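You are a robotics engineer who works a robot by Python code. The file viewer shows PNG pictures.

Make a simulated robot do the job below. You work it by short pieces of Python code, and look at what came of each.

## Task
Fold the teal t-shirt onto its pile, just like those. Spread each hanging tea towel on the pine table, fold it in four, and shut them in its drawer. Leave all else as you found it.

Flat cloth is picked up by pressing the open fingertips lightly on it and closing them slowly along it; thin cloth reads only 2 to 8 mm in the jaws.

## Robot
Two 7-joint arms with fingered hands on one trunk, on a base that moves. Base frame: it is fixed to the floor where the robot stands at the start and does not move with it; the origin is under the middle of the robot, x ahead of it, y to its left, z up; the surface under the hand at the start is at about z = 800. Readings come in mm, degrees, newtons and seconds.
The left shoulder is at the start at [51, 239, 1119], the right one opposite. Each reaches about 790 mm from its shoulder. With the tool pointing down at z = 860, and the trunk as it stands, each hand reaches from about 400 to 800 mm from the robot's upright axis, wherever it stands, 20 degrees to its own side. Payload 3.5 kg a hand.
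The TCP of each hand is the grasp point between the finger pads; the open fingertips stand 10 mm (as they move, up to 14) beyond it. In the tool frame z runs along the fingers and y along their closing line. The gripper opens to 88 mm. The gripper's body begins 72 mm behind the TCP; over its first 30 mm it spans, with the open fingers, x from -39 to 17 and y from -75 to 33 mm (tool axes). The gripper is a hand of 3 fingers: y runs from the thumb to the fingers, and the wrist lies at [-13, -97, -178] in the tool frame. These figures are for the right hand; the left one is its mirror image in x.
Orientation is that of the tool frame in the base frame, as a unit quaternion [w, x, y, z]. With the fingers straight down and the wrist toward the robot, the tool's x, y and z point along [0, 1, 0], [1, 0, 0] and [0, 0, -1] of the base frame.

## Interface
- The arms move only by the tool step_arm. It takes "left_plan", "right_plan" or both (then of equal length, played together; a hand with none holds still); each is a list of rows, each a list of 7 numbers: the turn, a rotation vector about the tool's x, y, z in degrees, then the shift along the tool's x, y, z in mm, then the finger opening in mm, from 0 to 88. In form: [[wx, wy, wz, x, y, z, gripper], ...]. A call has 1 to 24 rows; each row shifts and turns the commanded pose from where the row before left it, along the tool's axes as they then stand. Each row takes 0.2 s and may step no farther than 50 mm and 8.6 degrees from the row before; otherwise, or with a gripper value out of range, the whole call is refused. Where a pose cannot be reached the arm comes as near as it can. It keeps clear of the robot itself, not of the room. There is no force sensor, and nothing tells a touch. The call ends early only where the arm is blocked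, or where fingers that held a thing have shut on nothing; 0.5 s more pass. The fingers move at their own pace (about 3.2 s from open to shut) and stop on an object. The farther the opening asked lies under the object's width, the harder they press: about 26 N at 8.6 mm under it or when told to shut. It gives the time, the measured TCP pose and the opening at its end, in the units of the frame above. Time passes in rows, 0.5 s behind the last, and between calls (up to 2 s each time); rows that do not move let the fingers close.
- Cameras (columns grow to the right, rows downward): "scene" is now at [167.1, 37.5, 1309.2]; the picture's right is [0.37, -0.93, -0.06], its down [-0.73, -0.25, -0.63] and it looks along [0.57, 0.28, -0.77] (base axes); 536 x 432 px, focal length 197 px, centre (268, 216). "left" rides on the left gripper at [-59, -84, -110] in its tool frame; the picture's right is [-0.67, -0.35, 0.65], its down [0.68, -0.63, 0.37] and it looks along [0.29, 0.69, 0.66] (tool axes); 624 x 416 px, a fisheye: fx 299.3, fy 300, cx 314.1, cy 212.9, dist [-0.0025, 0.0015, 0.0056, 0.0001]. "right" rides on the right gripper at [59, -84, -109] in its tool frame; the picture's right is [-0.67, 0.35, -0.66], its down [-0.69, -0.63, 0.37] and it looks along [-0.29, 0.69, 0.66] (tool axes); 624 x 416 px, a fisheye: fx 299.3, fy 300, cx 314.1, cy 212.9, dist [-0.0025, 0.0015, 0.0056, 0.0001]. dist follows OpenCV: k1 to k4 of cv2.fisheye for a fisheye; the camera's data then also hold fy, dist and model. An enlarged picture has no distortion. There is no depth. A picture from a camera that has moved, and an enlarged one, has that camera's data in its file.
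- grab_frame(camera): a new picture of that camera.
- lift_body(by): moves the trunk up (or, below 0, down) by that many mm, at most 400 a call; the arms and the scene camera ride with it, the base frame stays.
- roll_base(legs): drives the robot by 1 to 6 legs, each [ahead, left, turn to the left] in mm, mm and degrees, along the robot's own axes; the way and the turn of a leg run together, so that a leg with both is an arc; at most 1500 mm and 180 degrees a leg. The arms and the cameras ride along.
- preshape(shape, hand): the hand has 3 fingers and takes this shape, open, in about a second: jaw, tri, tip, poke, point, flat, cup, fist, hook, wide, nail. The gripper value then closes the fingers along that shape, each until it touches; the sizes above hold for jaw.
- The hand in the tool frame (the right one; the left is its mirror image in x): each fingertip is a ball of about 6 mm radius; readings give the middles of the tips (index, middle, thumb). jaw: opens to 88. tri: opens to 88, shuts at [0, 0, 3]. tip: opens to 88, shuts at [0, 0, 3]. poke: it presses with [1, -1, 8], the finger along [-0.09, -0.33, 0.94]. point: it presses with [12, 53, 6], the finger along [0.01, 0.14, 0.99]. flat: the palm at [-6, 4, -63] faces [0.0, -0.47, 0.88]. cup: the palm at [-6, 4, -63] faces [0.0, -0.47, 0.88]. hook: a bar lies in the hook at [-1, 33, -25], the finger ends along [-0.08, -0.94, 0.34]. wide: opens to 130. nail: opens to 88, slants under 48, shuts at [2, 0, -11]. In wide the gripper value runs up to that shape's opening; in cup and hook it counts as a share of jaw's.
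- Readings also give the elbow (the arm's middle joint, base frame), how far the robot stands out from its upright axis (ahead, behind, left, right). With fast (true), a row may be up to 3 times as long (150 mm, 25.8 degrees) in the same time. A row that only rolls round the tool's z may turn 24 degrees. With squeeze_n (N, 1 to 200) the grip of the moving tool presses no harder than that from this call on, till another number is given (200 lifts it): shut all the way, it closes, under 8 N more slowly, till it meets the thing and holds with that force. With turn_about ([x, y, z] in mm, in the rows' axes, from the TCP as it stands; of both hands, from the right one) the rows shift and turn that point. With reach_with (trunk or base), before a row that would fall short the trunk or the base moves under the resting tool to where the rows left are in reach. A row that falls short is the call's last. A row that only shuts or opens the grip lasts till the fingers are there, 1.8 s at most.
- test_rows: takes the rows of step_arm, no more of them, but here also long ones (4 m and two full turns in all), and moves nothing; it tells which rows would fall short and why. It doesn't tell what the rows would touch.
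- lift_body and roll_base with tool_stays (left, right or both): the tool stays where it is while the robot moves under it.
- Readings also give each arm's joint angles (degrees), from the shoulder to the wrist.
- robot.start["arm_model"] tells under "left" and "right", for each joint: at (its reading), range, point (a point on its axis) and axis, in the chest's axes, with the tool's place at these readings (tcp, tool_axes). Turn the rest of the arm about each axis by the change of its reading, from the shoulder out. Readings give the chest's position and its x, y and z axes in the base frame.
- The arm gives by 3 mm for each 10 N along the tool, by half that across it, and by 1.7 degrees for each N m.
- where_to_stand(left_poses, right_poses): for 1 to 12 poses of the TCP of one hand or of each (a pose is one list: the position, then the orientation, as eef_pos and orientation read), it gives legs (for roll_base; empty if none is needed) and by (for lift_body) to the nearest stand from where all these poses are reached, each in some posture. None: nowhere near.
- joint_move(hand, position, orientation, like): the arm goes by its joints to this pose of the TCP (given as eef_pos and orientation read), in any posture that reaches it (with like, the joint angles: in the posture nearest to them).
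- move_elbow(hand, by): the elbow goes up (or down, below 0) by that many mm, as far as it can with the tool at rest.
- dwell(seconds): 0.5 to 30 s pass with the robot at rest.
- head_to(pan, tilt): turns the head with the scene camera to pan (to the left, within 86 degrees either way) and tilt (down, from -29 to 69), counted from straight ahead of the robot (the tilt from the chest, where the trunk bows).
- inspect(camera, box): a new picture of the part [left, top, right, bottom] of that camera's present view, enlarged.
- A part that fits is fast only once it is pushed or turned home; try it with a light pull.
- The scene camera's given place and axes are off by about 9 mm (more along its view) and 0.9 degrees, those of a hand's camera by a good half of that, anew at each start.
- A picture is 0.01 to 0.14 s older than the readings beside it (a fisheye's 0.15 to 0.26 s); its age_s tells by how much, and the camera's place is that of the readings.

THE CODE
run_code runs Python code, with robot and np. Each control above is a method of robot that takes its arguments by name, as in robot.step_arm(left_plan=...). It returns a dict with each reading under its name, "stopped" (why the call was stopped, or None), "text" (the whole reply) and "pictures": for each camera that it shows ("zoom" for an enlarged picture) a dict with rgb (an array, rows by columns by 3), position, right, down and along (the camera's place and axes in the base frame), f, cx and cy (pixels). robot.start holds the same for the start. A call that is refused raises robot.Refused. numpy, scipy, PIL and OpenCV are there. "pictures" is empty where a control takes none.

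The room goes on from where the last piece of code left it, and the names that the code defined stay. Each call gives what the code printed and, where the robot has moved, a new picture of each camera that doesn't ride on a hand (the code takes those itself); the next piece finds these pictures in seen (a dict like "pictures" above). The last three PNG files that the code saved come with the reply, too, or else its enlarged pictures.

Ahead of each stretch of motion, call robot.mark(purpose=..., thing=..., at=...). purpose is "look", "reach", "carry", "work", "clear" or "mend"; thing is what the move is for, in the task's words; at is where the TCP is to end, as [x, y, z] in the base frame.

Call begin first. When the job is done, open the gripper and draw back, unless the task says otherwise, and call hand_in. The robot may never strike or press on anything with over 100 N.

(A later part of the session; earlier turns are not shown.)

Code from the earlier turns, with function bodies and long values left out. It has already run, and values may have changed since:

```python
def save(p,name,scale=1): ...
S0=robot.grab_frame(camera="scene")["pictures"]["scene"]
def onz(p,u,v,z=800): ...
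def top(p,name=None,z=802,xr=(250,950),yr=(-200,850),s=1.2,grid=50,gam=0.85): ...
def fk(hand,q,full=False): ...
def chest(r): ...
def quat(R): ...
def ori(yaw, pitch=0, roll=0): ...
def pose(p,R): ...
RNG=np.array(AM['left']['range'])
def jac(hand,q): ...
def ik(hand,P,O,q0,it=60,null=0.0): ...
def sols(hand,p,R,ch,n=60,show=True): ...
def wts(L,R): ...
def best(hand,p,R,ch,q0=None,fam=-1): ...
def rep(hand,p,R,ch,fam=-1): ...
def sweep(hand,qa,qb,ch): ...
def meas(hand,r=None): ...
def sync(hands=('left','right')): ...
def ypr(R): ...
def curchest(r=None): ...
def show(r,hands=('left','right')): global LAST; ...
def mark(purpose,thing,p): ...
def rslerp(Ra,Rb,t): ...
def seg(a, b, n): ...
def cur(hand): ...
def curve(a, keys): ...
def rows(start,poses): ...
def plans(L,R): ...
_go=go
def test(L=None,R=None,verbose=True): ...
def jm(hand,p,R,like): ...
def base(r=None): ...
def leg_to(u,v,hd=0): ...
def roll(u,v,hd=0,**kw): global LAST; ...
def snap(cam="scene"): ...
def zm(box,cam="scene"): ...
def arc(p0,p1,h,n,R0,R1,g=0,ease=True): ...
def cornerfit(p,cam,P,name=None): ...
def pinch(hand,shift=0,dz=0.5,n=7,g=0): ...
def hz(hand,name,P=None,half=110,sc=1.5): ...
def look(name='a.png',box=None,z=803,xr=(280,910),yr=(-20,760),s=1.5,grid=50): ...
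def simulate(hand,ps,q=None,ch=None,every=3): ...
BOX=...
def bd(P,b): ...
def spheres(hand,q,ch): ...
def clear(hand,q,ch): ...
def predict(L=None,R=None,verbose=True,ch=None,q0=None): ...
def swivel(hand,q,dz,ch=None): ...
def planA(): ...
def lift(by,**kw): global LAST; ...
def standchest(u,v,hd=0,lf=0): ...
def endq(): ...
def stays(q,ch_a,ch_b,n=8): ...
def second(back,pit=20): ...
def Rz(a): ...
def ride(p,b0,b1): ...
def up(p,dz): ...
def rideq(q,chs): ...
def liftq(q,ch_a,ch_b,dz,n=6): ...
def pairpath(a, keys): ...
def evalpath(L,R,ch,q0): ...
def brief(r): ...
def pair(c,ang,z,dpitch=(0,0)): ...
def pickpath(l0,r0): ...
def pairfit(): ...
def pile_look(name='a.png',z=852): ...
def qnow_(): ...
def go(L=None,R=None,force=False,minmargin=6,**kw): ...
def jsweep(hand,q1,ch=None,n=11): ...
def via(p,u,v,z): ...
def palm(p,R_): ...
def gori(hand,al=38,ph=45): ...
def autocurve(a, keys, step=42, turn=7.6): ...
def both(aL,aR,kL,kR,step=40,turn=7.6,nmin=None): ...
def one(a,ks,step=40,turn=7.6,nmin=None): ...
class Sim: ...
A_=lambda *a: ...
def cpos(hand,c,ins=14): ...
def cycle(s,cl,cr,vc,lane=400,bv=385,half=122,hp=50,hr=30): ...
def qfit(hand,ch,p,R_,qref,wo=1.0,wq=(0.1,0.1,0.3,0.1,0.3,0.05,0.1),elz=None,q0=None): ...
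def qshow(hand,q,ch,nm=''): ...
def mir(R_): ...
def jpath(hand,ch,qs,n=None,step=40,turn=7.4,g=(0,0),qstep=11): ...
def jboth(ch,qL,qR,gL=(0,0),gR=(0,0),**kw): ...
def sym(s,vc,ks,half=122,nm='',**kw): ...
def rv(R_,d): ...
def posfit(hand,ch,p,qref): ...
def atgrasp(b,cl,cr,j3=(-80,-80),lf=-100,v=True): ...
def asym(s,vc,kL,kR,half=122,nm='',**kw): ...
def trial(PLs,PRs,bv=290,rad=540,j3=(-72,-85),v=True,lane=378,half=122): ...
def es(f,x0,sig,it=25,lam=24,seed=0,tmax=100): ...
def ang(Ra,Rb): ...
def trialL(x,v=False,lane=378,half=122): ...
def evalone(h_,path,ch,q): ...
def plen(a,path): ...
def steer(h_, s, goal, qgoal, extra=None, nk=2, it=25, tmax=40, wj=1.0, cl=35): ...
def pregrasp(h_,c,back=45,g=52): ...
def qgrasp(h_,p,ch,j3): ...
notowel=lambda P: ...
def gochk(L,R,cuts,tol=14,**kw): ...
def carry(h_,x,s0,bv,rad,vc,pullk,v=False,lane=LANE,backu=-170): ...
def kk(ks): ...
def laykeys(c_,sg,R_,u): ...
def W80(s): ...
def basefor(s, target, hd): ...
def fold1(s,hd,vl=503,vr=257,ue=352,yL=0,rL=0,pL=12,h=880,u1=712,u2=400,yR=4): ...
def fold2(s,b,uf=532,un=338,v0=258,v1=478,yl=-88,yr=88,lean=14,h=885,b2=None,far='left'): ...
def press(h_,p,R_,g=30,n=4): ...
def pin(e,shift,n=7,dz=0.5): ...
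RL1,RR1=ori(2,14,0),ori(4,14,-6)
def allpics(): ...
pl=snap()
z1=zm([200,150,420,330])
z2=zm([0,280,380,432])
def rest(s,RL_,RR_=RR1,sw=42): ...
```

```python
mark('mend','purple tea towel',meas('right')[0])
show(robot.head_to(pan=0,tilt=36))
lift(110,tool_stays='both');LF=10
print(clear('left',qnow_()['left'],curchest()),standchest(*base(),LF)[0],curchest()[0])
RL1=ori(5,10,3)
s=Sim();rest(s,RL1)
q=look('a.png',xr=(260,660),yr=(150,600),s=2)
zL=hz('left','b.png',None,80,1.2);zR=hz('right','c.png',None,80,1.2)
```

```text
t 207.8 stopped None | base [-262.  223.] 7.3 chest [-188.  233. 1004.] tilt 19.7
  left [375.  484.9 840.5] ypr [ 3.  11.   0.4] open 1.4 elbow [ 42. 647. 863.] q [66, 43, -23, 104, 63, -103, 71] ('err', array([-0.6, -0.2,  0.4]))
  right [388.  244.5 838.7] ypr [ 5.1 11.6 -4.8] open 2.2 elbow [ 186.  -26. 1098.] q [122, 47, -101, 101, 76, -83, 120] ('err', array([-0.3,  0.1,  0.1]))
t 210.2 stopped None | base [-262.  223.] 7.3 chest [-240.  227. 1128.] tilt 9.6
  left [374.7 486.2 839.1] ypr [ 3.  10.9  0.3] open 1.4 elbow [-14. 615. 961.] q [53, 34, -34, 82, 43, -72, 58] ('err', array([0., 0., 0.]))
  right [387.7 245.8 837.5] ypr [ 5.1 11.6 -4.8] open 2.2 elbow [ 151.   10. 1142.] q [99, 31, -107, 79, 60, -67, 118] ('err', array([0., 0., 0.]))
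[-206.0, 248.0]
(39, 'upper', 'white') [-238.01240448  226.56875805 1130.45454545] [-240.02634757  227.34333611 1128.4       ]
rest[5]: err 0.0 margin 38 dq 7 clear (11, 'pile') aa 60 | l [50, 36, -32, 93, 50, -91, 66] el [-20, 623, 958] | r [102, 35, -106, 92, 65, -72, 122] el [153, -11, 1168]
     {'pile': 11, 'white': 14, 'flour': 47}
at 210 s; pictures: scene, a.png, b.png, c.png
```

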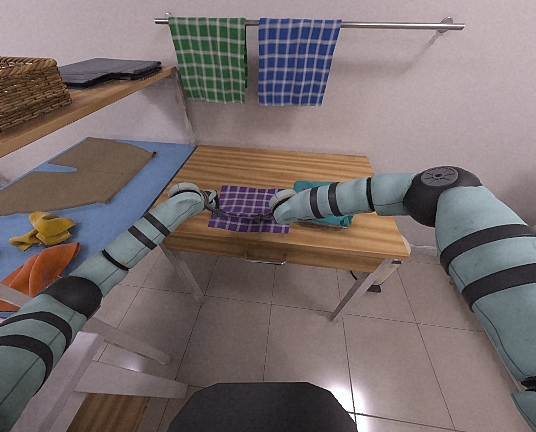

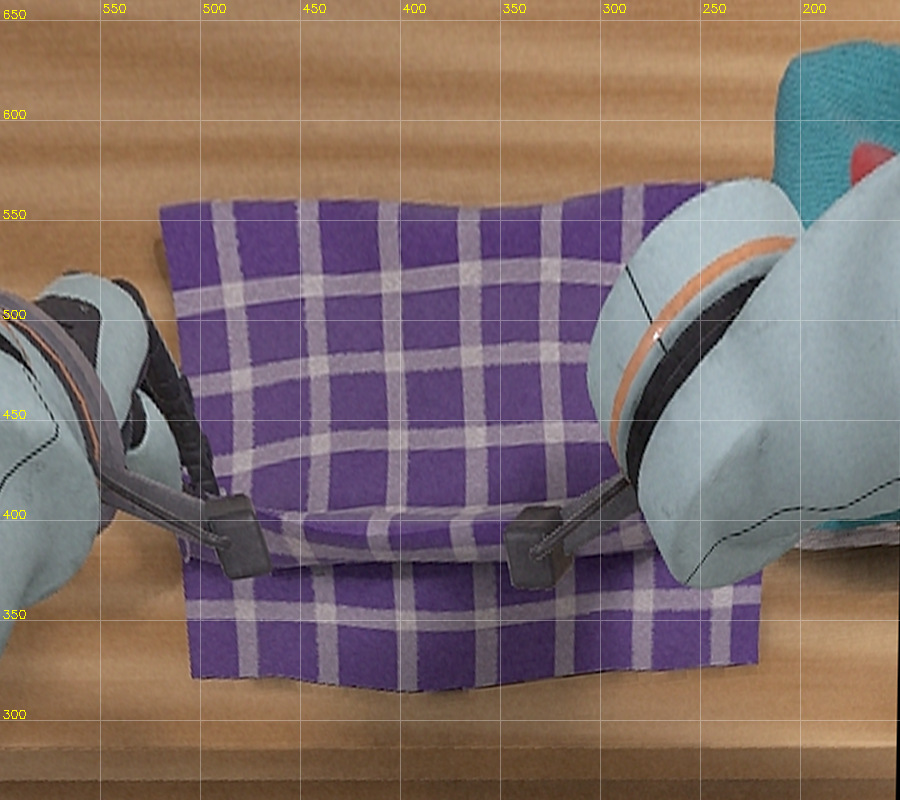

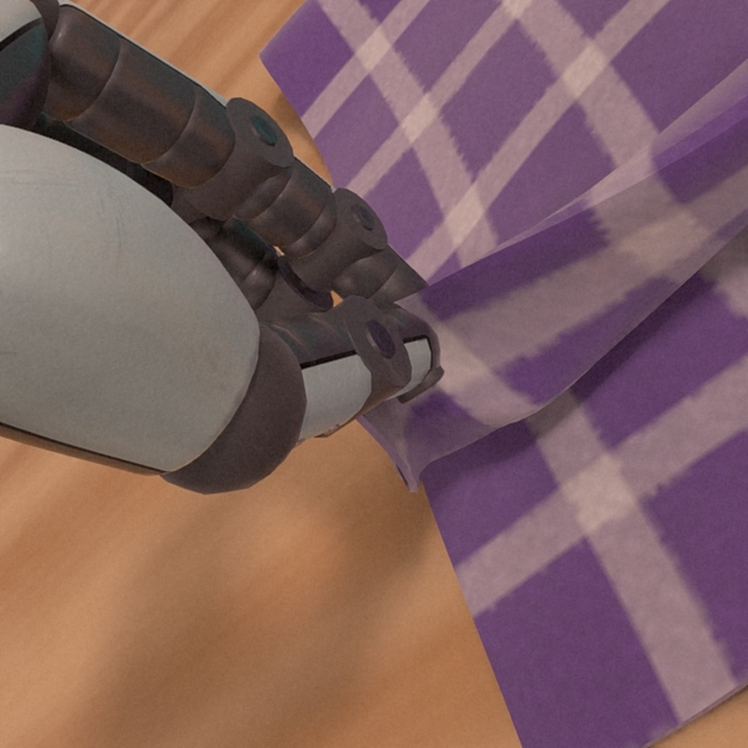

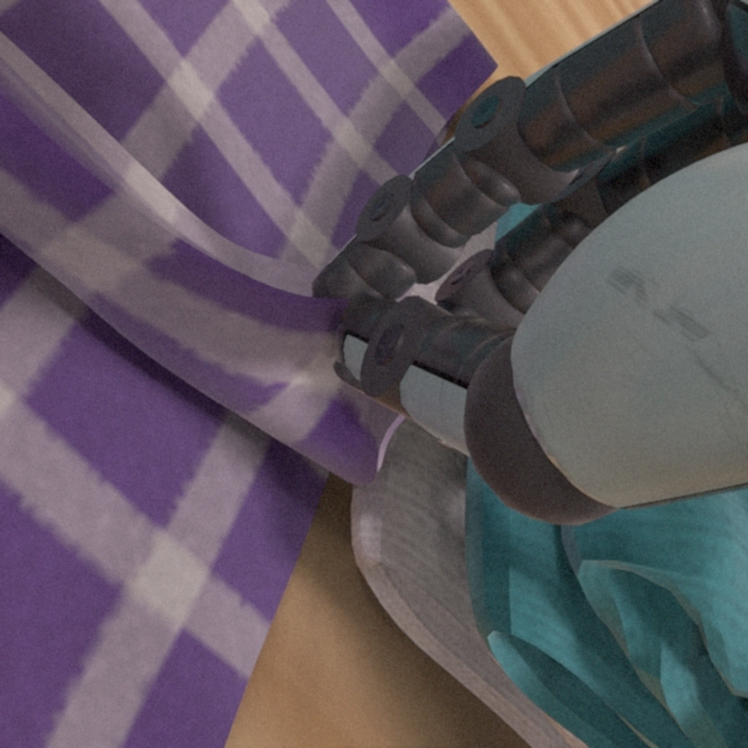

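```python
def relkeys(p,d,R_,sw=52,z=818,up_=38,Rend=None):
    p=np.array(p,float);d=np.array(d,float)
    at=lambda t,zz:np.r_[p+d*t,zz]
    return [(2,at(0,z+4),R_,0),(2,at(5,z+1),R_,15),(5,at(sw,z),R_,24),(2,at(sw,z+up_),R_ if Rend is None else Rend,30)]
L=curve(cur('left'),relkeys((368,485),(-1,0),RL1,Rend=ori(4,6,3)));R=curve(cur('right'),relkeys((374,242),(-1,0),RR1,Rend=ori(8,10,-4)))
s=Sim();s.arms(L,R);print(W80(s))
mark('work','purple tea towel',R[-1][0])
go(L,R)
q=look('a.png',xr=(260,660),yr=(150,600),s=2)
zL=hz('left','b.png',A_(340,490,805),80,1.2);zR=hz('right','c.png',A_(340,240,805),80,1.2)
```

```text
arms[11]: err 0.0 margin 36 dq 6 clear (10, 'pile') aa 60 | l [47, 38, -31, 97, 50, -91, 67] el [-33, 632, 954] | r [101, 36, -107, 97, 61, -75, 127] el [152, -16, 1167]
{'pile': 10, 'post2': 60, 'white': 10, 'flour': 40}
t 213.4 stopped None | base [-262.  223.] 7.3 chest [-241.  227. 1128.] tilt 9.6
  left [316.1 485.1 857.4] ypr [4.  6.3 2.9] open 29.3 elbow [-35. 633. 953.] q [48, 38, -31, 98, 50, -92, 67] ('err', array([0.1, 0.1, 1.4]))
  right [322.7 240.5 856.5] ypr [ 7.9 10.3 -3.9] open 30.0 elbow [ 149.  -21. 1166.] q [101, 38, -106, 98, 60, -76, 126] ('err', array([ 0.7, -1.5,  0.5]))
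  >> ["left joints allow a turn about the tool's z of: [130.0, -110.0]", "right joints allow a turn about the tool's z of: [50.0, -70.0]"]
at 213 s; pictures: scene, a.png, b.png, c.png
```

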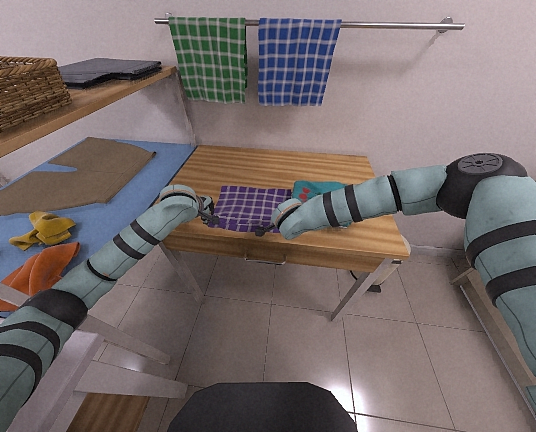

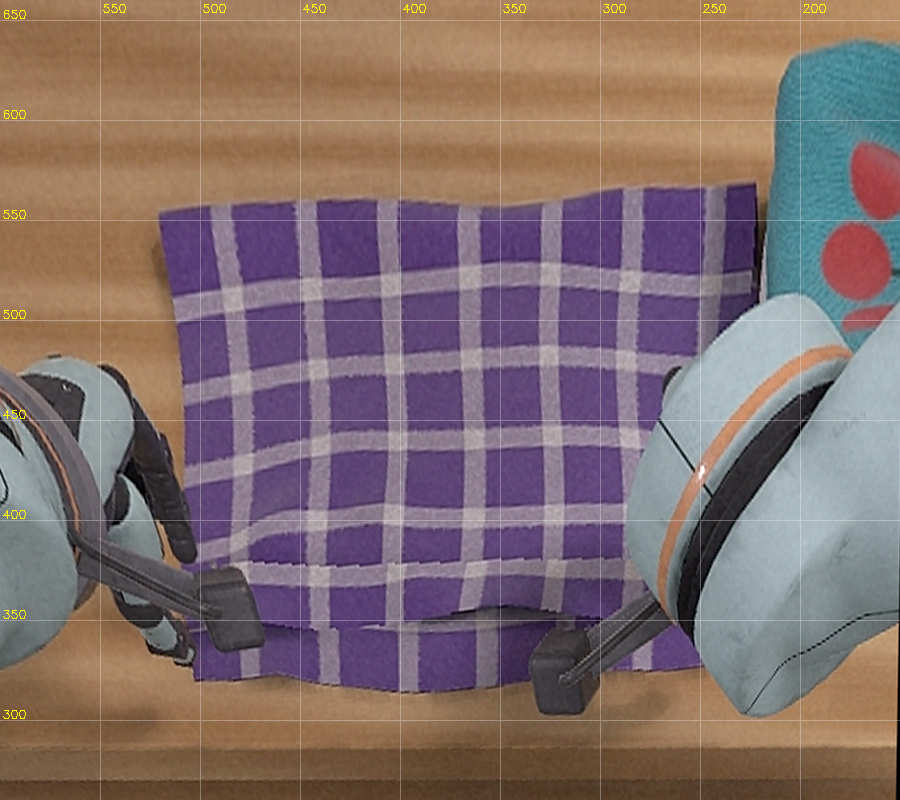

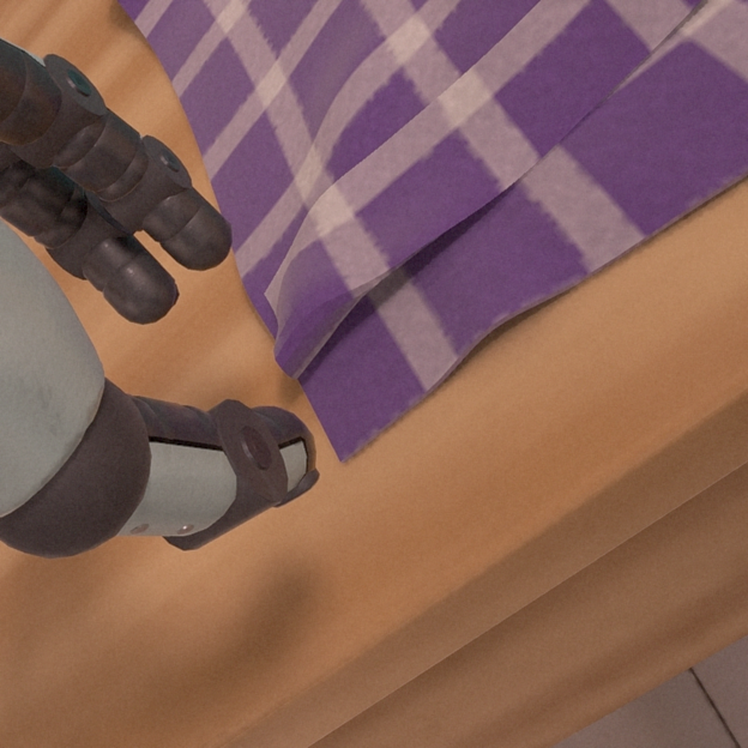

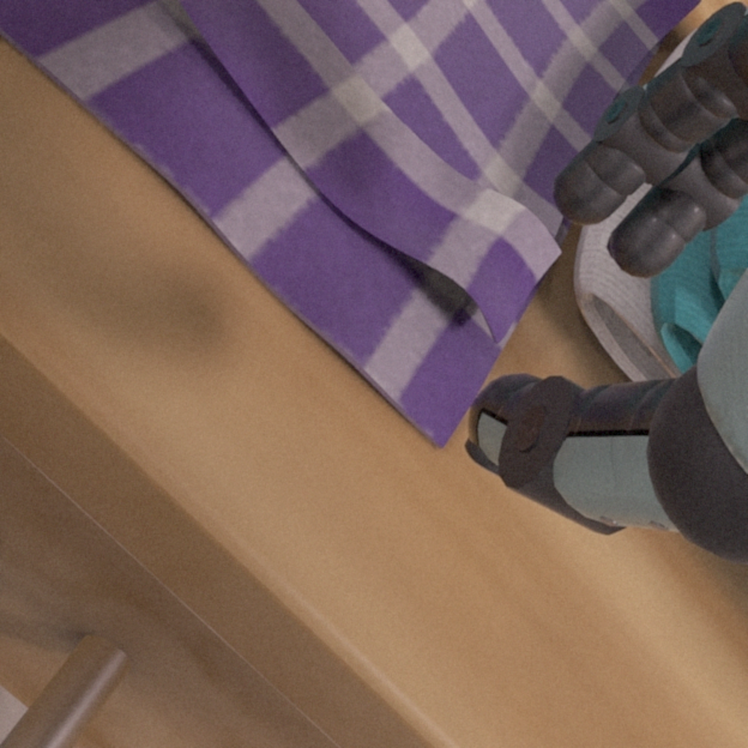

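```python
Ra,Rb=ori(0,-3,0),ori(0,-3,0)
def scoop(v,R_,u0=366,u1=284):
    return [(3,A_(u0,v,842),R_,50),(2,A_(u0,v,817),R_,50),(7,A_(u1,v,816.5),R_,50),(2,A_(u1+3,v,855),R_,40)]
L=curve(cur('left'),scoop(466,Ra,364,280));R=curve(cur('right'),scoop(258,Rb,370,286))
s=Sim();s.arms(L,R);print(W80(s))
mark('mend','purple tea towel',R[-1][0])
go(L,R)
q=look('a.png',xr=(260,660),yr=(150,600),s=2)
zL=hz('left','b.png',A_(340,480,805),80,1.2);zR=hz('right','c.png',A_(340,250,805),80,1.2)
```

```text
arms[14]: err 0.0 margin 41 dq 11 clear (6, 'pile') aa 42 | l [48, 39, -31, 100, 64, -99, 68] el [-31, 637, 959] | r [104, 34, -104, 95, 79, -74, 125] el [152, -1, 1176]
{'pile': 6, 'post2': 56, 'white': 19, 'flour': 40}
right end q [104, 35, -104, 95, 80, -74, 124] elbow [ 151.   -2. 1175.] ik err 0.0 max dq 11 clear {'pile': (6, 'palm', 4)}
Traceback (most recent call last):
  File "code132", line 7, in <module>
    go(L,R)
    ~~^^^^^
  File "code70", line 6, in go
    if not predict(L,R,False): raise RuntimeError('too near the room, not moved')
                               ^^^^^^^^^^^^^^^^^^^^^^^^^^^^^^^^^^^^^^^^^^^^^^^^^^
RuntimeError: too near the room, not moved
at 213 s; pictures: none, as the robot has not moved
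```

```python
L=curve(cur('left'),scoop(468,Ra,364,280));R=curve(cur('right'),scoop(263,Rb,370,286))
go(L,R)
q=look('a.png',xr=(260,660),yr=(150,600),s=2)
zL=hz('left','b.png',A_(340,480,805),80,1.2);zR=hz('right','c.png',A_(340,250,805),80,1.2)
```

```text
t 217.3 stopped None | base [-262.  223.] 7.3 chest [-240.  227. 1128.] tilt 9.7
  left [283.5 467.4 855.7] ypr [ 0.  -2.7 -0.1] open 38.6 elbow [-34. 636. 956.] q [49, 38, -30, 100, 65, -100, 68] ('err', array([ 0.5, -0.6,  0.7]))
  right [289.1 261.6 856.1] ypr [ 0.4 -3.2 -0.1] open 39.6 elbow [ 148.    1. 1181.] q [105, 35, -105, 95, 80, -74, 124] ('err', array([ 0.1, -1.4,  1.1]))
  >> ["left joints allow a turn about the tool's z of: [130.0, -100.0]", "right joints allow a turn about the tool's z of: [80.0, -50.0]"]
at 217 s; pictures: scene, a.png, b.png, c.png
```

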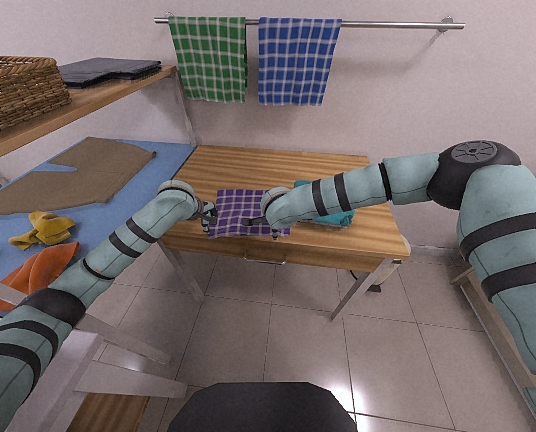

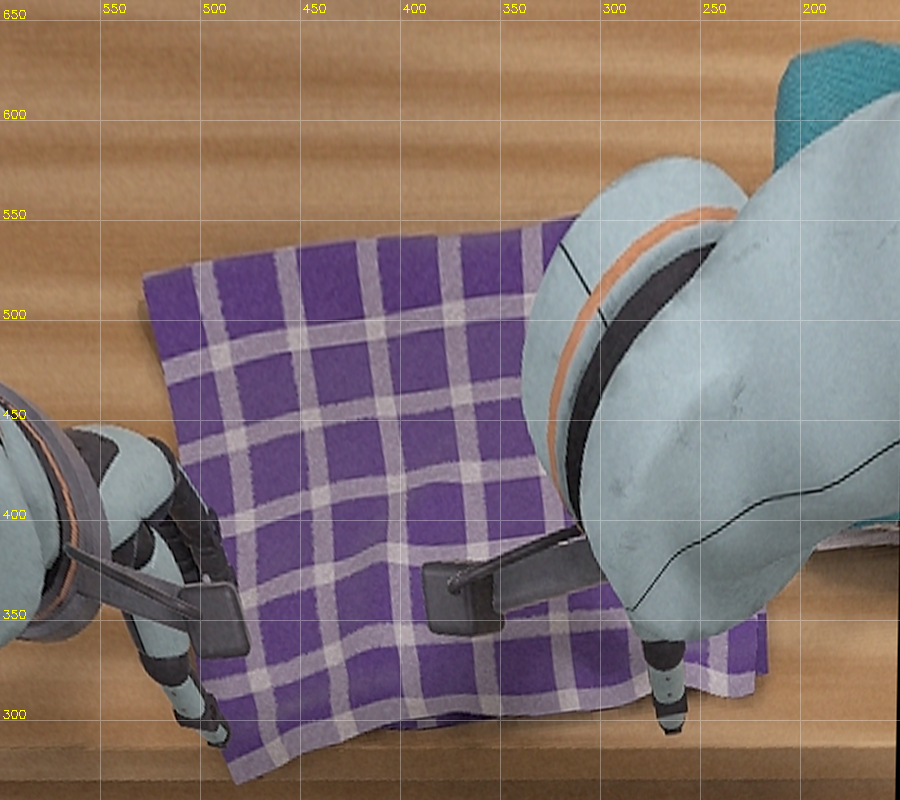

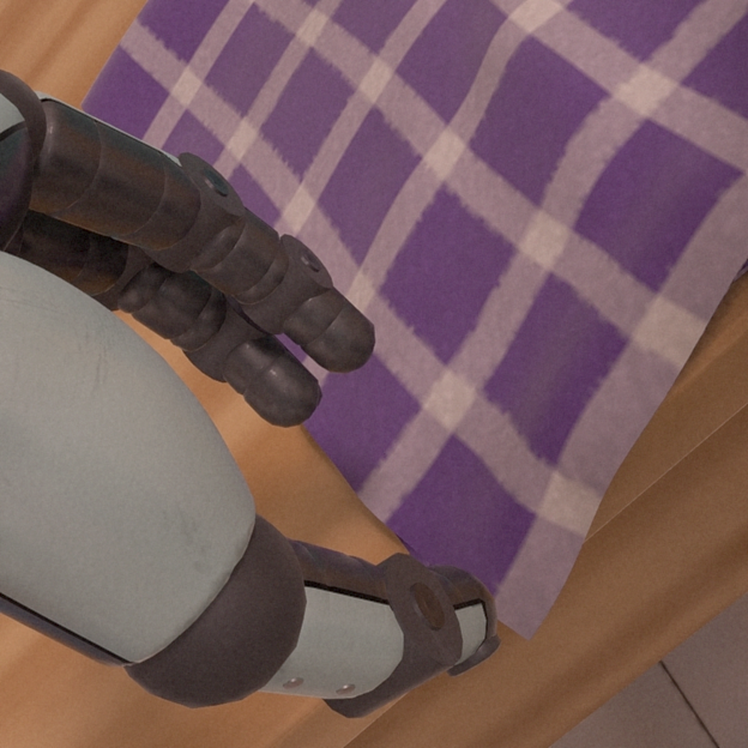

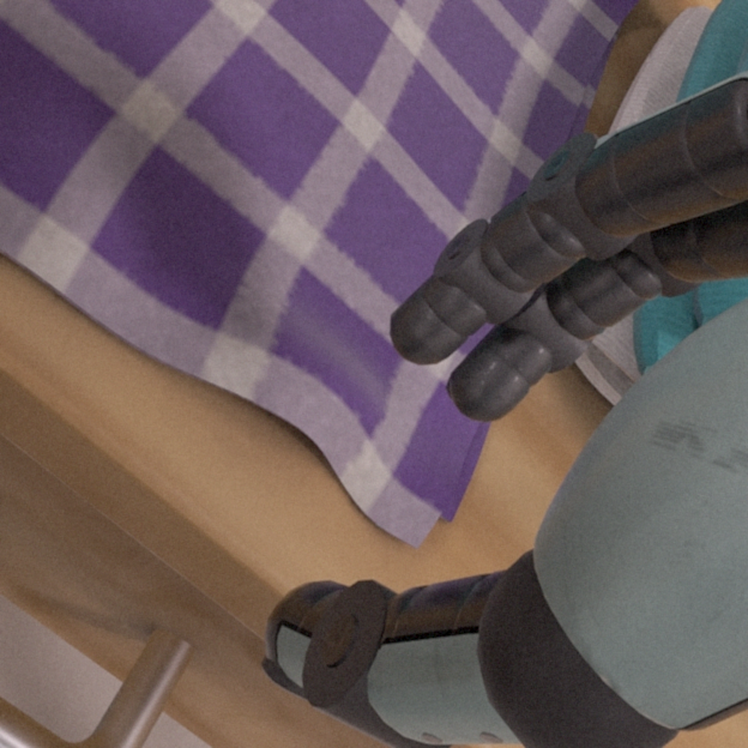

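```python
BOX['pile']=([372,-12,800],[572,220,872]);BOX['hump']=([350,0,800],[460,170,886])
def fold2(s,b,lf,pf,pn,ef,en,yl=-84,yr=90,h=880,ye=(-78,100)):
    s.keys([(s.p['left'][0]+[20,0,30],ori(-30,4,0),30)],[(s.p['right'][0]+[20,0,35],ori(35,4,0),30)],'rise')
    s.body(b,nm='fwd')
    if lf!=s.lf: s.body(lf=lf,stay=('left','right'),nm='lift')
    s.keys([(A_(pf[0],pf[1]+15,870),ori(yl,0,0),30),(A_(*pf,811),ori(yl,0,0),30)],[(A_(pn[0],pn[1]+10,870),ori(yr,0,0),30),(A_(*pn,811),ori(yr,0,0),30)],'to pinch')
    if s.v: print('    ',W80(s))
    pf,pn,ef,en=map(np.array,(pf,pn,ef,en));d=(ef-pf+en-pn);d=d/np.linalg.norm(d)
    K=lambda p,e,y0,y1,pt:[(np.r_[p+d*60,h],ori(y0,0,0),0),(np.r_[e-d*55,h],ori(y1,0,0),0),(np.r_[e,823],ori(y1,pt,0),0),(np.r_[e+d*55,821],ori(y1,pt,0),26)]
    s.keys(K(pf,ef,yl,ye[0],0),K(pn,en,yr,ye[1],0),'over')
    if s.v: print('    ',W80(s),[np.minimum(np.array(Q)-RNG[:,0],RNG[:,1]-np.array(Q)).min(0).round().tolist() for Q in s.e['Q'].values()])
    return s
for b,lf in (((-80,300,0),10),((-50,330,0),10),((-60,290,5),10),((-130,300,0),-100)):
    print('--',b,lf);fold2(Sim(),b,lf,(535,272),(338,252),(495,480),(298,446))
```

```text
-- (-80, 300, 0) 10
rise[5]: err 0.0 margin 43 dq 10 clear (30, 'flour') aa 59 | l [49, 42, -26, 94, 79, -81, 24] el [-34, 653, 975] | r [102, 45, -102, 98, 65, -46, 84] el [146, -55, 1186]
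fwd: err 0.0 margin 45 dq 0 clear (31, 'upper', 'post2') aa 999 | l [49, 42, -26, 94, 79, -81, 24] el [201, 697, 975] | r [102, 45, -102, 98, 65, -46, 84] el [289, -28, 1186]
to pinch[11]: err 0.3 margin 25 dq 31 clear (8, 'pile') aa 118 | l [75, 8, -33, 33, 96, -81, -39] el [278, 490, 1021] | r [97, 50, -111, 109, 112, -21, -25] el [278, -62, 1162]
     {'pile': 8, 'hump': 12}
over[10]: err 0.0 margin 31 dq 12 clear (41, 'pile') aa 112 | l [48, 42, -21, 73, 111, -97, -31] el [198, 697, 970] | r [105, 8, -104, 80, 119, -27, -13] el [292, 158, 1141]
     {'pile': 41, 'hump': 47} [[97.0, 36.0, 114.0, 43.0, 53.0, 67.0, 141.0], [59.0, 31.0, 35.0, 32.0, 43.0, 135.0, 152.0]]
-- (-50, 330, 0) 10
rise[5]: err 0.0 margin 43 dq 10 clear (30, 'flour') aa 59 | l [49, 42, -26, 94, 79, -81, 24] el [-34, 653, 975] | r [102, 45, -102, 98, 65, -46, 84] el [146, -55, 1186]
fwd: err 0.0 margin 45 dq 0 clear (26, 'upper', 'post2') aa 999 | l [49, 42, -26, 94, 79, -81, 24] el [231, 727, 975] | r [102, 45, -102, 98, 65, -46, 84] el [319, 2, 1186]
to pinch[11]: err 0.2 margin 2 dq 16 clear (8, 'pile') aa 118 | l [70, 9, -36, 47, 93, -80, -29] el [298, 529, 997] | r [115, 44, -138, 116, 65, 8, 16] el [311, 14, 1236]
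     {'pile': 8, 'hump': 12}
over[10]: err 0.1 margin 8 dq 9 clear (41, 'pile') aa 112 | l [44, 43, -23, 84, 109, -93, -24] el [212, 736, 960] | r [130, -1, -130, 92, 71, 14, 40] el [275, 254, 1239]
     {'pile': 41, 'hump': 47} [[101.0, 36.0, 111.0, 54.0, 55.0, 70.0, 148.0], [34.0, 22.0, 8.0, 24.0, 92.0, 145.0, 132.0]]
-- (-60, 290, 5) 10
rise[5]: err 0.0 margin 43 dq 10 clear (30, 'flour') aa 59 | l [49, 42, -26, 94, 79, -81, 24] el [-34, 653, 975] | r [102, 45, -102, 98, 65, -46, 84] el [146, -55, 1186]
fwd: err 0.0 margin 45 dq 0 clear (27, 'upper', 'post2') aa 999 | l [49, 42, -26, 94, 79, -81, 24] el [186, 710, 975] | r [102, 45, -102, 98, 65, -46, 84] el [336, -5, 1186]
to pinch[10]: err 0.2 margin 5 dq 23 clear (8, 'pile') aa 116 | l [76, 4, -35, 34, 97, -81, -39] el [278, 489, 1020] | r [108, 50, -127, 117, 77, -5, 9] el [325, -30, 1207]
     {'pile': 8, 'hump': 12}
over[10]: err 0.3 margin 19 dq 12 clear (41, 'pile') aa 112 | l [50, 38, -24, 73, 111, -98, -31] el [197, 692, 969] | r [110, 10, -110, 88, 108, -18, 1] el [324, 176, 1169]
     {'pile': 41, 'hump': 47} [[96.0, 32.0, 112.0, 43.0, 53.0, 66.0, 141.0], [50.0, 33.0, 19.0, 24.0, 54.0, 145.0, 156.0]]
-- (-130, 300, 0) -100
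rise[5]: err 0.0 margin 43 dq 10 clear (30, 'flour') aa 59 | l [49, 42, -26, 94, 79, -81, 24] el [-34, 653, 975] | r [102, 45, -102, 98, 65, -46, 84] el [146, -55, 1186]
fwd: err 0.0 margin 45 dq 0 clear (27, 'upper', 'post2') aa 999 | l [49, 42, -26, 94, 79, -81, 24] el [151, 697, 975] | r [102, 45, -102, 98, 65, -46, 84] el [239, -28, 1186]
lift: err 0.0 margin 31 dq 0 clear (48, 'upper', 'blue') aa 999 | l [66, 56, -20, 110, 97, -98, 45] el [215, 731, 912] | r [127, 58, -97, 113, 85, -60, 83] el [258, -57, 1132]
to pinch[11]: err 0.0 margin 22 dq 12 clear (8, 'pile') aa 118 | l [90, 18, -29, 50, 103, -98, -17] el [297, 514, 926] | r [107, 64, -88, 117, 120, -47, -10] el [253, -106, 1056]
     {'table': 50, 'pile': 8, 'blue': 55, 'hump': 12}
over[10]: err 0.0 margin 27 dq 6 clear (34, 'blue') aa 112 | l [65, 50, -15, 81, 124, -112, -11] el [223, 711, 890] | r [119, 19, -87, 89, 119, -47, 1] el [301, 126, 1058]
     {'table': 34, 'pile': 41, 'blue': 34, 'hump': 47} [[79.0, 44.0, 119.0, 53.0, 40.0, 52.0, 160.0], [51.0, 42.0, 59.0, 27.0, 36.0, 110.0, 166.0]]
at 217 s; pictures: none, as the robot has not moved
```

```python
s=Sim();s.body((-130,300,0),nm='fwd');s.body(lf=-100,stay=('left','right'),nm='lift')
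kL=[(A_(480,400,885),ori(-45,0,0),34),(A_(532,282,850),ori(-82,0,0),28)];kR=[(A_(385,275,880),ori(45,0,0),34),(A_(340,260,850),ori(90,0,0),28)]
s.keys(kL,kR,'hover');print(W80(s),np.abs(np.array(s.e['Q']['right'])[:,5]).min())
```

```text
fwd: err 0.0 margin 42 dq 0 clear (38, 'upper', 'white') aa 999 | l [48, 38, -30, 100, 64, -99, 67] el [150, 680, 957] | r [104, 33, -105, 94, 80, -74, 125] el [253, 30, 1178]
lift: err 0.0 margin 28 dq 0 clear (34, 'upper', 'blue') aa 999 | l [66, 50, -23, 116, 93, -126, 91] el [226, 705, 888] | r [128, 46, -99, 110, 98, -87, 129] el [279, 2, 1132]
hover[13]: err 0.0 margin 25 dq 12 clear (19, 'table') aa 51 | l [89, 15, -16, 55, 97, -110, -8] el [296, 506, 922] | r [103, 63, -75, 116, 122, -59, -3] el [254, -106, 1047]
{'table': 19, 'pile': 44, 'blue': 36, 'hump': 45} 55.34862085872938
at 217 s; pictures: none, as the robot has not moved
```

```python
mark('reach','purple tea towel',kR[-1][0])
roll(-130,300,0);lift(-110,tool_stays='both');LF=-100
show(robot.head_to(pan=0,tilt=25))
s=Sim();L,R=s.keys(kL,kR,'hover');print(W80(s))
gochk(L,R,[])
q=look('a.png',xr=(240,640),yr=(150,600),s=2)
zL=hz('left','b.png',A_(545,255,805),80,1.2);zR=hz('right','c.png',A_(335,235,805),80,1.2)
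```

```text
t 219.3 stopped None | base [-138.  302.] 0.2 chest [-108.  302. 1128.] tilt 9.7
  left [442.3 472.  855.9] ypr [-7.4 -2.7 -0.1] open 38.9 elbow [148. 680. 956.] q [49, 38, -30, 100, 65, -100, 68] ('err', array([0., 0., 0.]))
  right [421.2 267.3 855.9] ypr [-7.1 -3.1 -0. ] open 39.6 elbow [ 248.   27. 1181.] q [105, 35, -105, 95, 80, -74, 124] ('err', array([0., 0., 0.]))
t 221.7 stopped None | base [-139.  302.] 0.2 chest [ -59.  302. 1006.] tilt 19.4
  left [442.1 471.9 856.8] ypr [-7.4 -2.7 -0.1] open 38.9 elbow [224. 704. 892.] q [68, 50, -24, 116, 93, -126, 91] ('err', array([0., 0., 0.]))
  right [420.8 267.  856.9] ypr [-7.1 -3.1 -0. ] open 39.6 elbow [ 269.   -1. 1135.] q [129, 48, -99, 110, 99, -87, 128] ('err', array([0., 0., 0.]))
[-95.0, 359.0]
t 222.8 stopped None | base [-138.  302.] 0.2 chest [ -58.  302. 1006.] tilt 19.5
  left [442.5 471.8 856. ] ypr [-7.4 -2.7 -0.1] open 38.9 elbow [224. 704. 892.] q [68, 50, -24, 116, 93, -126, 91] ('err', array([ 0.4, -0. , -0.8]))
  right [421.2 267.  856.1] ypr [-7.1 -3.1 -0. ] open 39.6 elbow [ 270.   -1. 1135.] q [129, 48, -99, 110, 98, -87, 128] ('err', array([ 0.4,  0.1, -0.8]))
hover[13]: err 0.0 margin 26 dq 12 clear (25, 'table') aa 52 | l [91, 14, -16, 50, 97, -108, -11] el [289, 502, 934] | r [103, 63, -75, 115, 124, -59, -5] el [247, -103, 1046]
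{'table': 25, 'pile': 44, 'blue': 39, 'hump': 45}
t 226.5 stopped None | base [-139.  302.] 0.2 chest [ -57.  301. 1004.] tilt 19.6
  left [533.  282.5 848.7] ypr [-82.2  -0.2  -0.1] open 28.3 elbow [291. 507. 928.] q [91, 15, -17, 54, 98, -110, -8] ('err', array([ 1. ,  0.5, -1.3]))
  right [341.4 260.6 849. ] ypr [90.  -0.1  0. ] open 28.3 elbow [ 247. -104. 1042.] q [102, 64, -73, 116, 123, -60, -3] ('err', array([ 1.4,  0.6, -1. ]))
  >> ["left joints allow a turn about the tool's z of: [20.0, -140.0]", "right joints allow a turn about the tool's z of: [160.0, -60.0]"]
row 13 dev {'left': [0, 1, -1, 1, 1, 0, 1], 'right': [-1, 0, 2, 1, 0, -1, 1]}
at 226 s; pictures: scene, a.png, b.png, c.png
```

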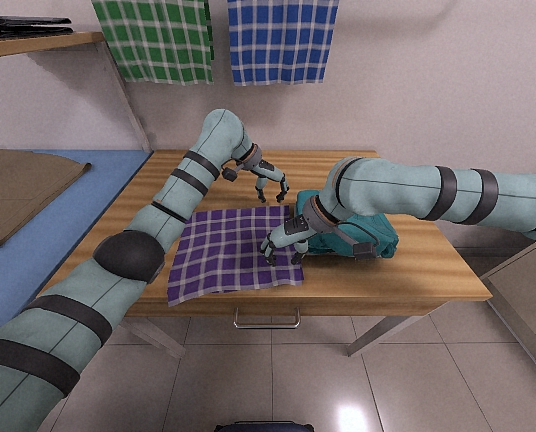

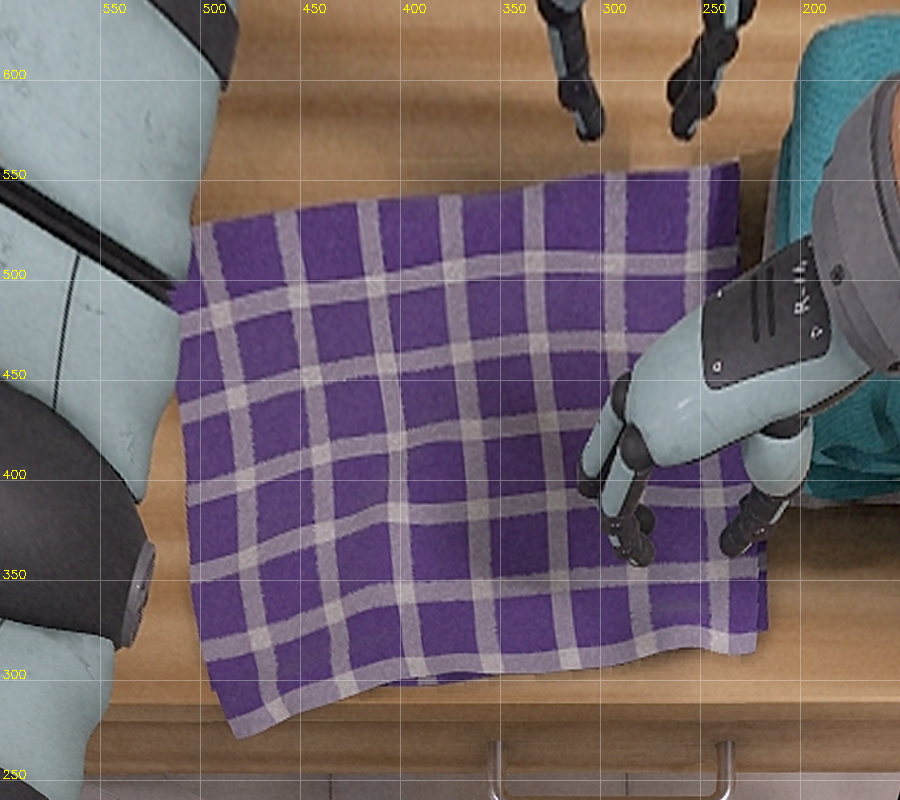

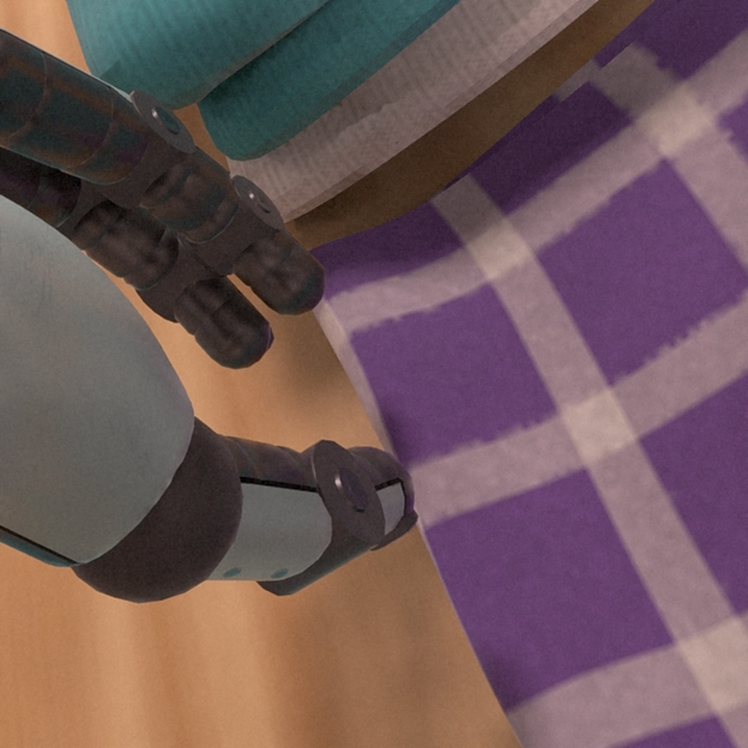

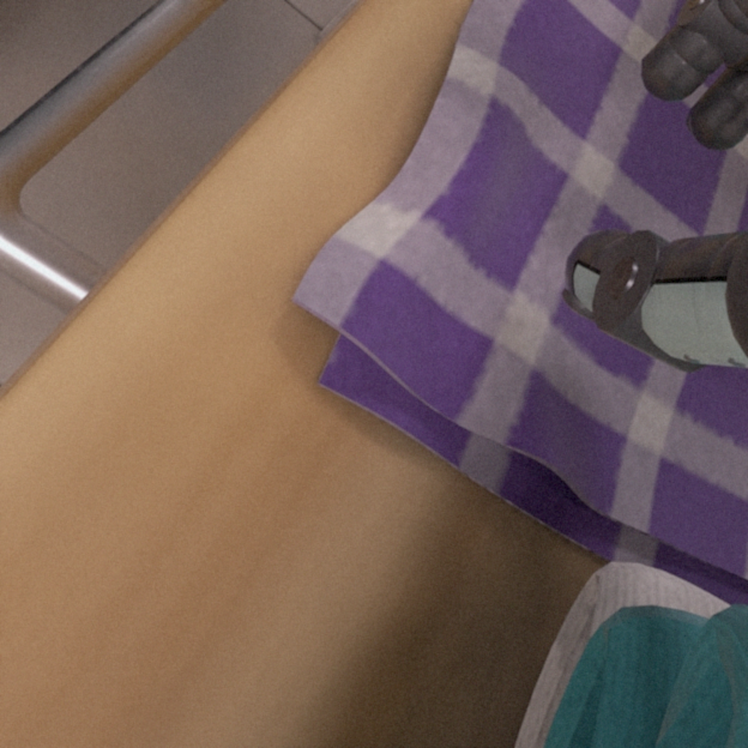

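```python
L=curve(cur('left'),[(2,A_(528,258,828),ori(-86,0,0),28),(2,A_(528,257,810.5),ori(-86,0,0),28)]);R=curve(cur('right'),[(2,A_(343,248,828),ori(90,0,0),28),(2,A_(343,247,810.5),ori(90,0,0),28)])
L+=pin(L[-1],-14,n=6);R+=pin(R[-1],14,n=6);L+=[L[-1]];R+=[R[-1]]
mark('reach','purple tea towel',R[-1][0])
go(L,R)
zL=hz('left','b.png',None,60,1.2);zR=hz('right','c.png',None,60,1.2)
q=look('a.png',xr=(240,640),yr=(150,600),s=2)
```

```text
right end q [98, 61, -75, 115, 117, -57, -4] elbow [ 256. -104. 1017.] ik err 0.0 max dq 2 clear {'pile': (6, 'palm', 11), 'hump': (7, 'palm', 3)}
Traceback (most recent call last):
  File "code137", line 4, in <module>
    go(L,R)
    ~~^^^^^
  File "code70", line 6, in go
    if not predict(L,R,False): raise RuntimeError('too near the room, not moved')
                               ^^^^^^^^^^^^^^^^^^^^^^^^^^^^^^^^^^^^^^^^^^^^^^^^^^
RuntimeError: too near the room, not moved
at 226 s; pictures: none, as the robot has not moved
```

```python
LIM={'shelf':25,'blue':18,'pile':0,'hump':0,'white':5,'table':6}
def go(L=None,R=None,force=False,minmargin=6,**kw):
    if not force:
        e=evalpath(L,R,curchest(),qnow_())
        if e['err']>1.5 or e['margin']<minmargin or e['dq']>32: raise RuntimeError('near joint limits, not moved: '+str(brief(e)))
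        bad={k:round(x) for k,x in e['W'].items() if x<LIM.get(k,8)}
        if bad: raise RuntimeError('too near the room, not moved '+str(bad))
        if not test(L,R,False): raise RuntimeError('dry run failed, not moved')
    return _go(L,R,**kw)
go(L,R)
zL=hz('left','b.png',None,60,1.2);zR=hz('right','c.png',None,60,1.2)
q=look('a.png',xr=(240,640),yr=(150,600),s=2)
```

```text
t 229.3 stopped None | base [-139.  302.] 0.2 chest [ -58.  300. 1003.] tilt 19.6
  left [527.  271.  811.1] ypr [-86.   -0.   -0.2] open 3.1 elbow [286. 499. 911.] q [88, 12, -18, 51, 96, -107, -16] ('err', array([-0. ,  0. ,  0.1]))
  right [344.  261.1 810.8] ypr [90.  -0.  -0.1] open 4.8 elbow [ 252. -103. 1022.] q [99, 62, -76, 115, 118, -56, -5] ('err', array([ 1. ,  0.1, -0.2]))
  >> ["left joints allow a turn about the tool's z of: [10.0, -140.0]", "right joints allow a turn about the tool's z of: [160.0, -70.0]"]
at 230 s; pictures: scene, b.png, c.png, a.png
```

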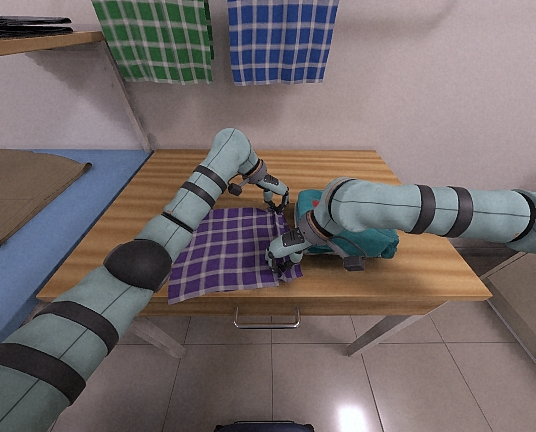

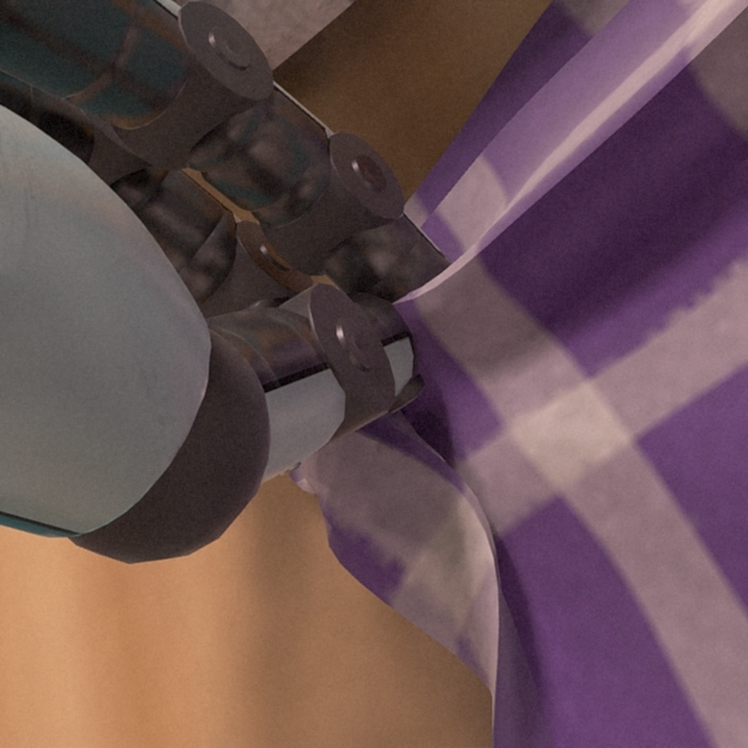

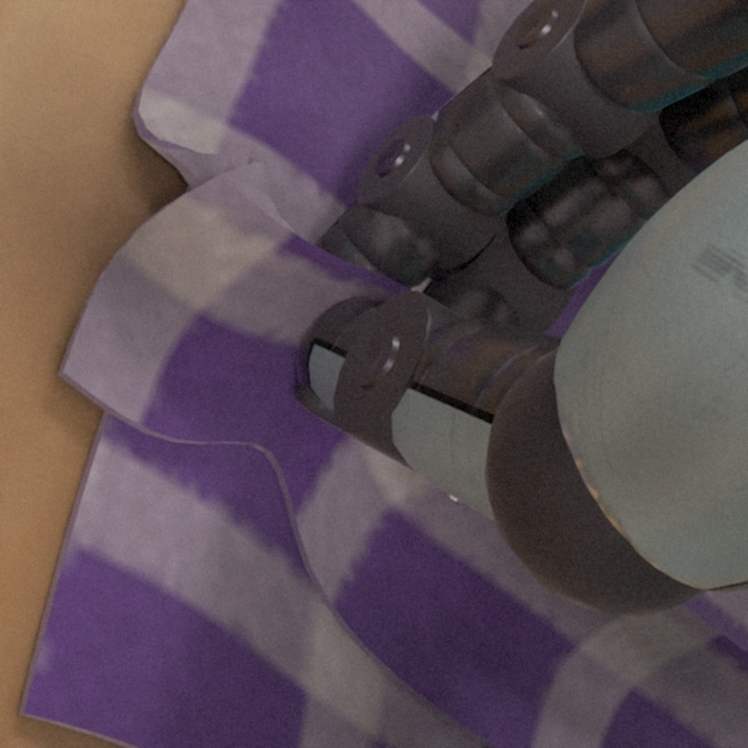

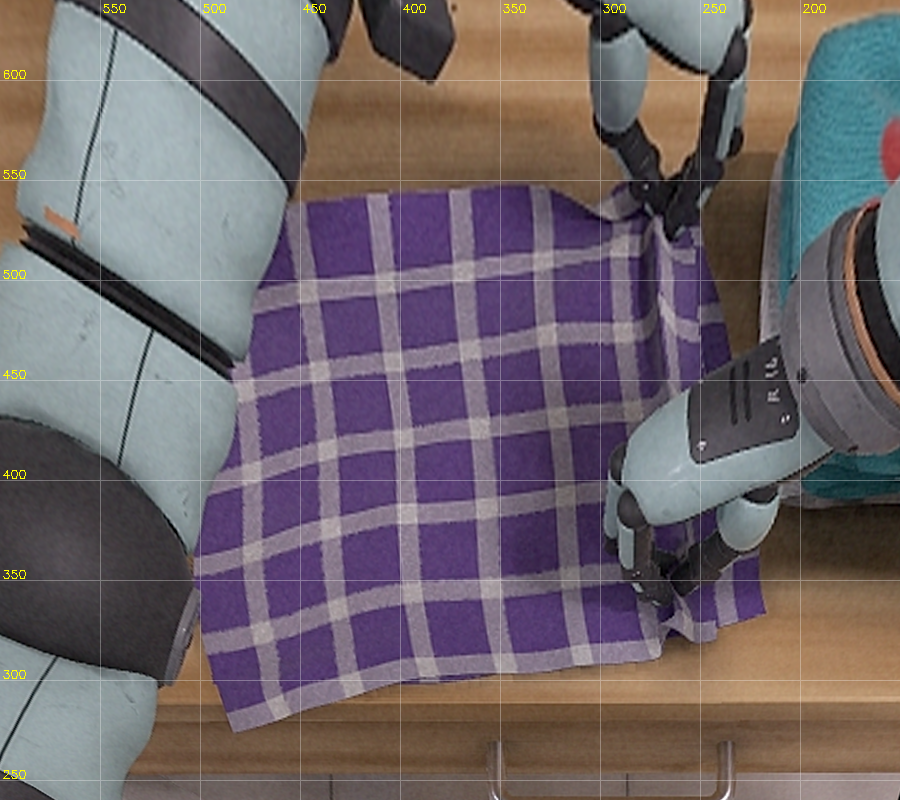

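```python
def atfinger(pf,yaw,pitch,g,digit=1):
    # pose that puts the centre of the fingers (digit=1) or thumb (-1) at pf
    R_=ori(yaw,pitch,0);return (np.array(pf,float)-R_@A_(0,digit*(g/2+6),2.5),R_,g)
pf=A_(343,270,808.5)
R=curve(cur('right'),[(2,)+atfinger(pf+[0,0,1],90,-10,12),(3,)+atfinger(pf+[0,0,1],90,-12,38),(2,)+atfinger(pf+[0,0,1],90,-6,38)])
print([p_[0].round(1) for p_ in R])
mark('mend','purple tea towel',R[-1][0])
go(None,R)
zR=hz('right','c.png',None,70,1.2)
q=look('a.png',xr=(270,470),yr=(170,370),s=4,grid=20)
```

```text
[array([343. , 260.3, 812.6]), array([343. , 258.6, 814. ]), array([343. , 254.7, 815.4]), array([343. , 249.2, 816.6]), array([343. , 246.1, 817.1]), array([343. , 245.6, 816.4]), array([343. , 245.4, 814.6])]
t 232.4 stopped None | base [-138.  302.] 0.2 chest [ -58.  300. 1003.] tilt 19.6
  left [527.  271.  811.9] ypr [-86.   -0.   -0.1] open 1.0 elbow [286. 499. 911.] q [88, 12, -18, 51, 96, -107, -15] ('err', array([-0. ,  0. ,  0.9]))
  right [343.4 245.8 814.2] ypr [90.  -5.8  0.2] open 37.9 elbow [ 253. -100. 1037.] q [103, 62, -78, 115, 120, -62, -1] ('err', array([ 0.4,  0.4, -0.4]))
  >> ["right joints allow a turn about the tool's z of: [150.0, -70.0]"]
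at 233 s; pictures: scene, c.png, a.png
```

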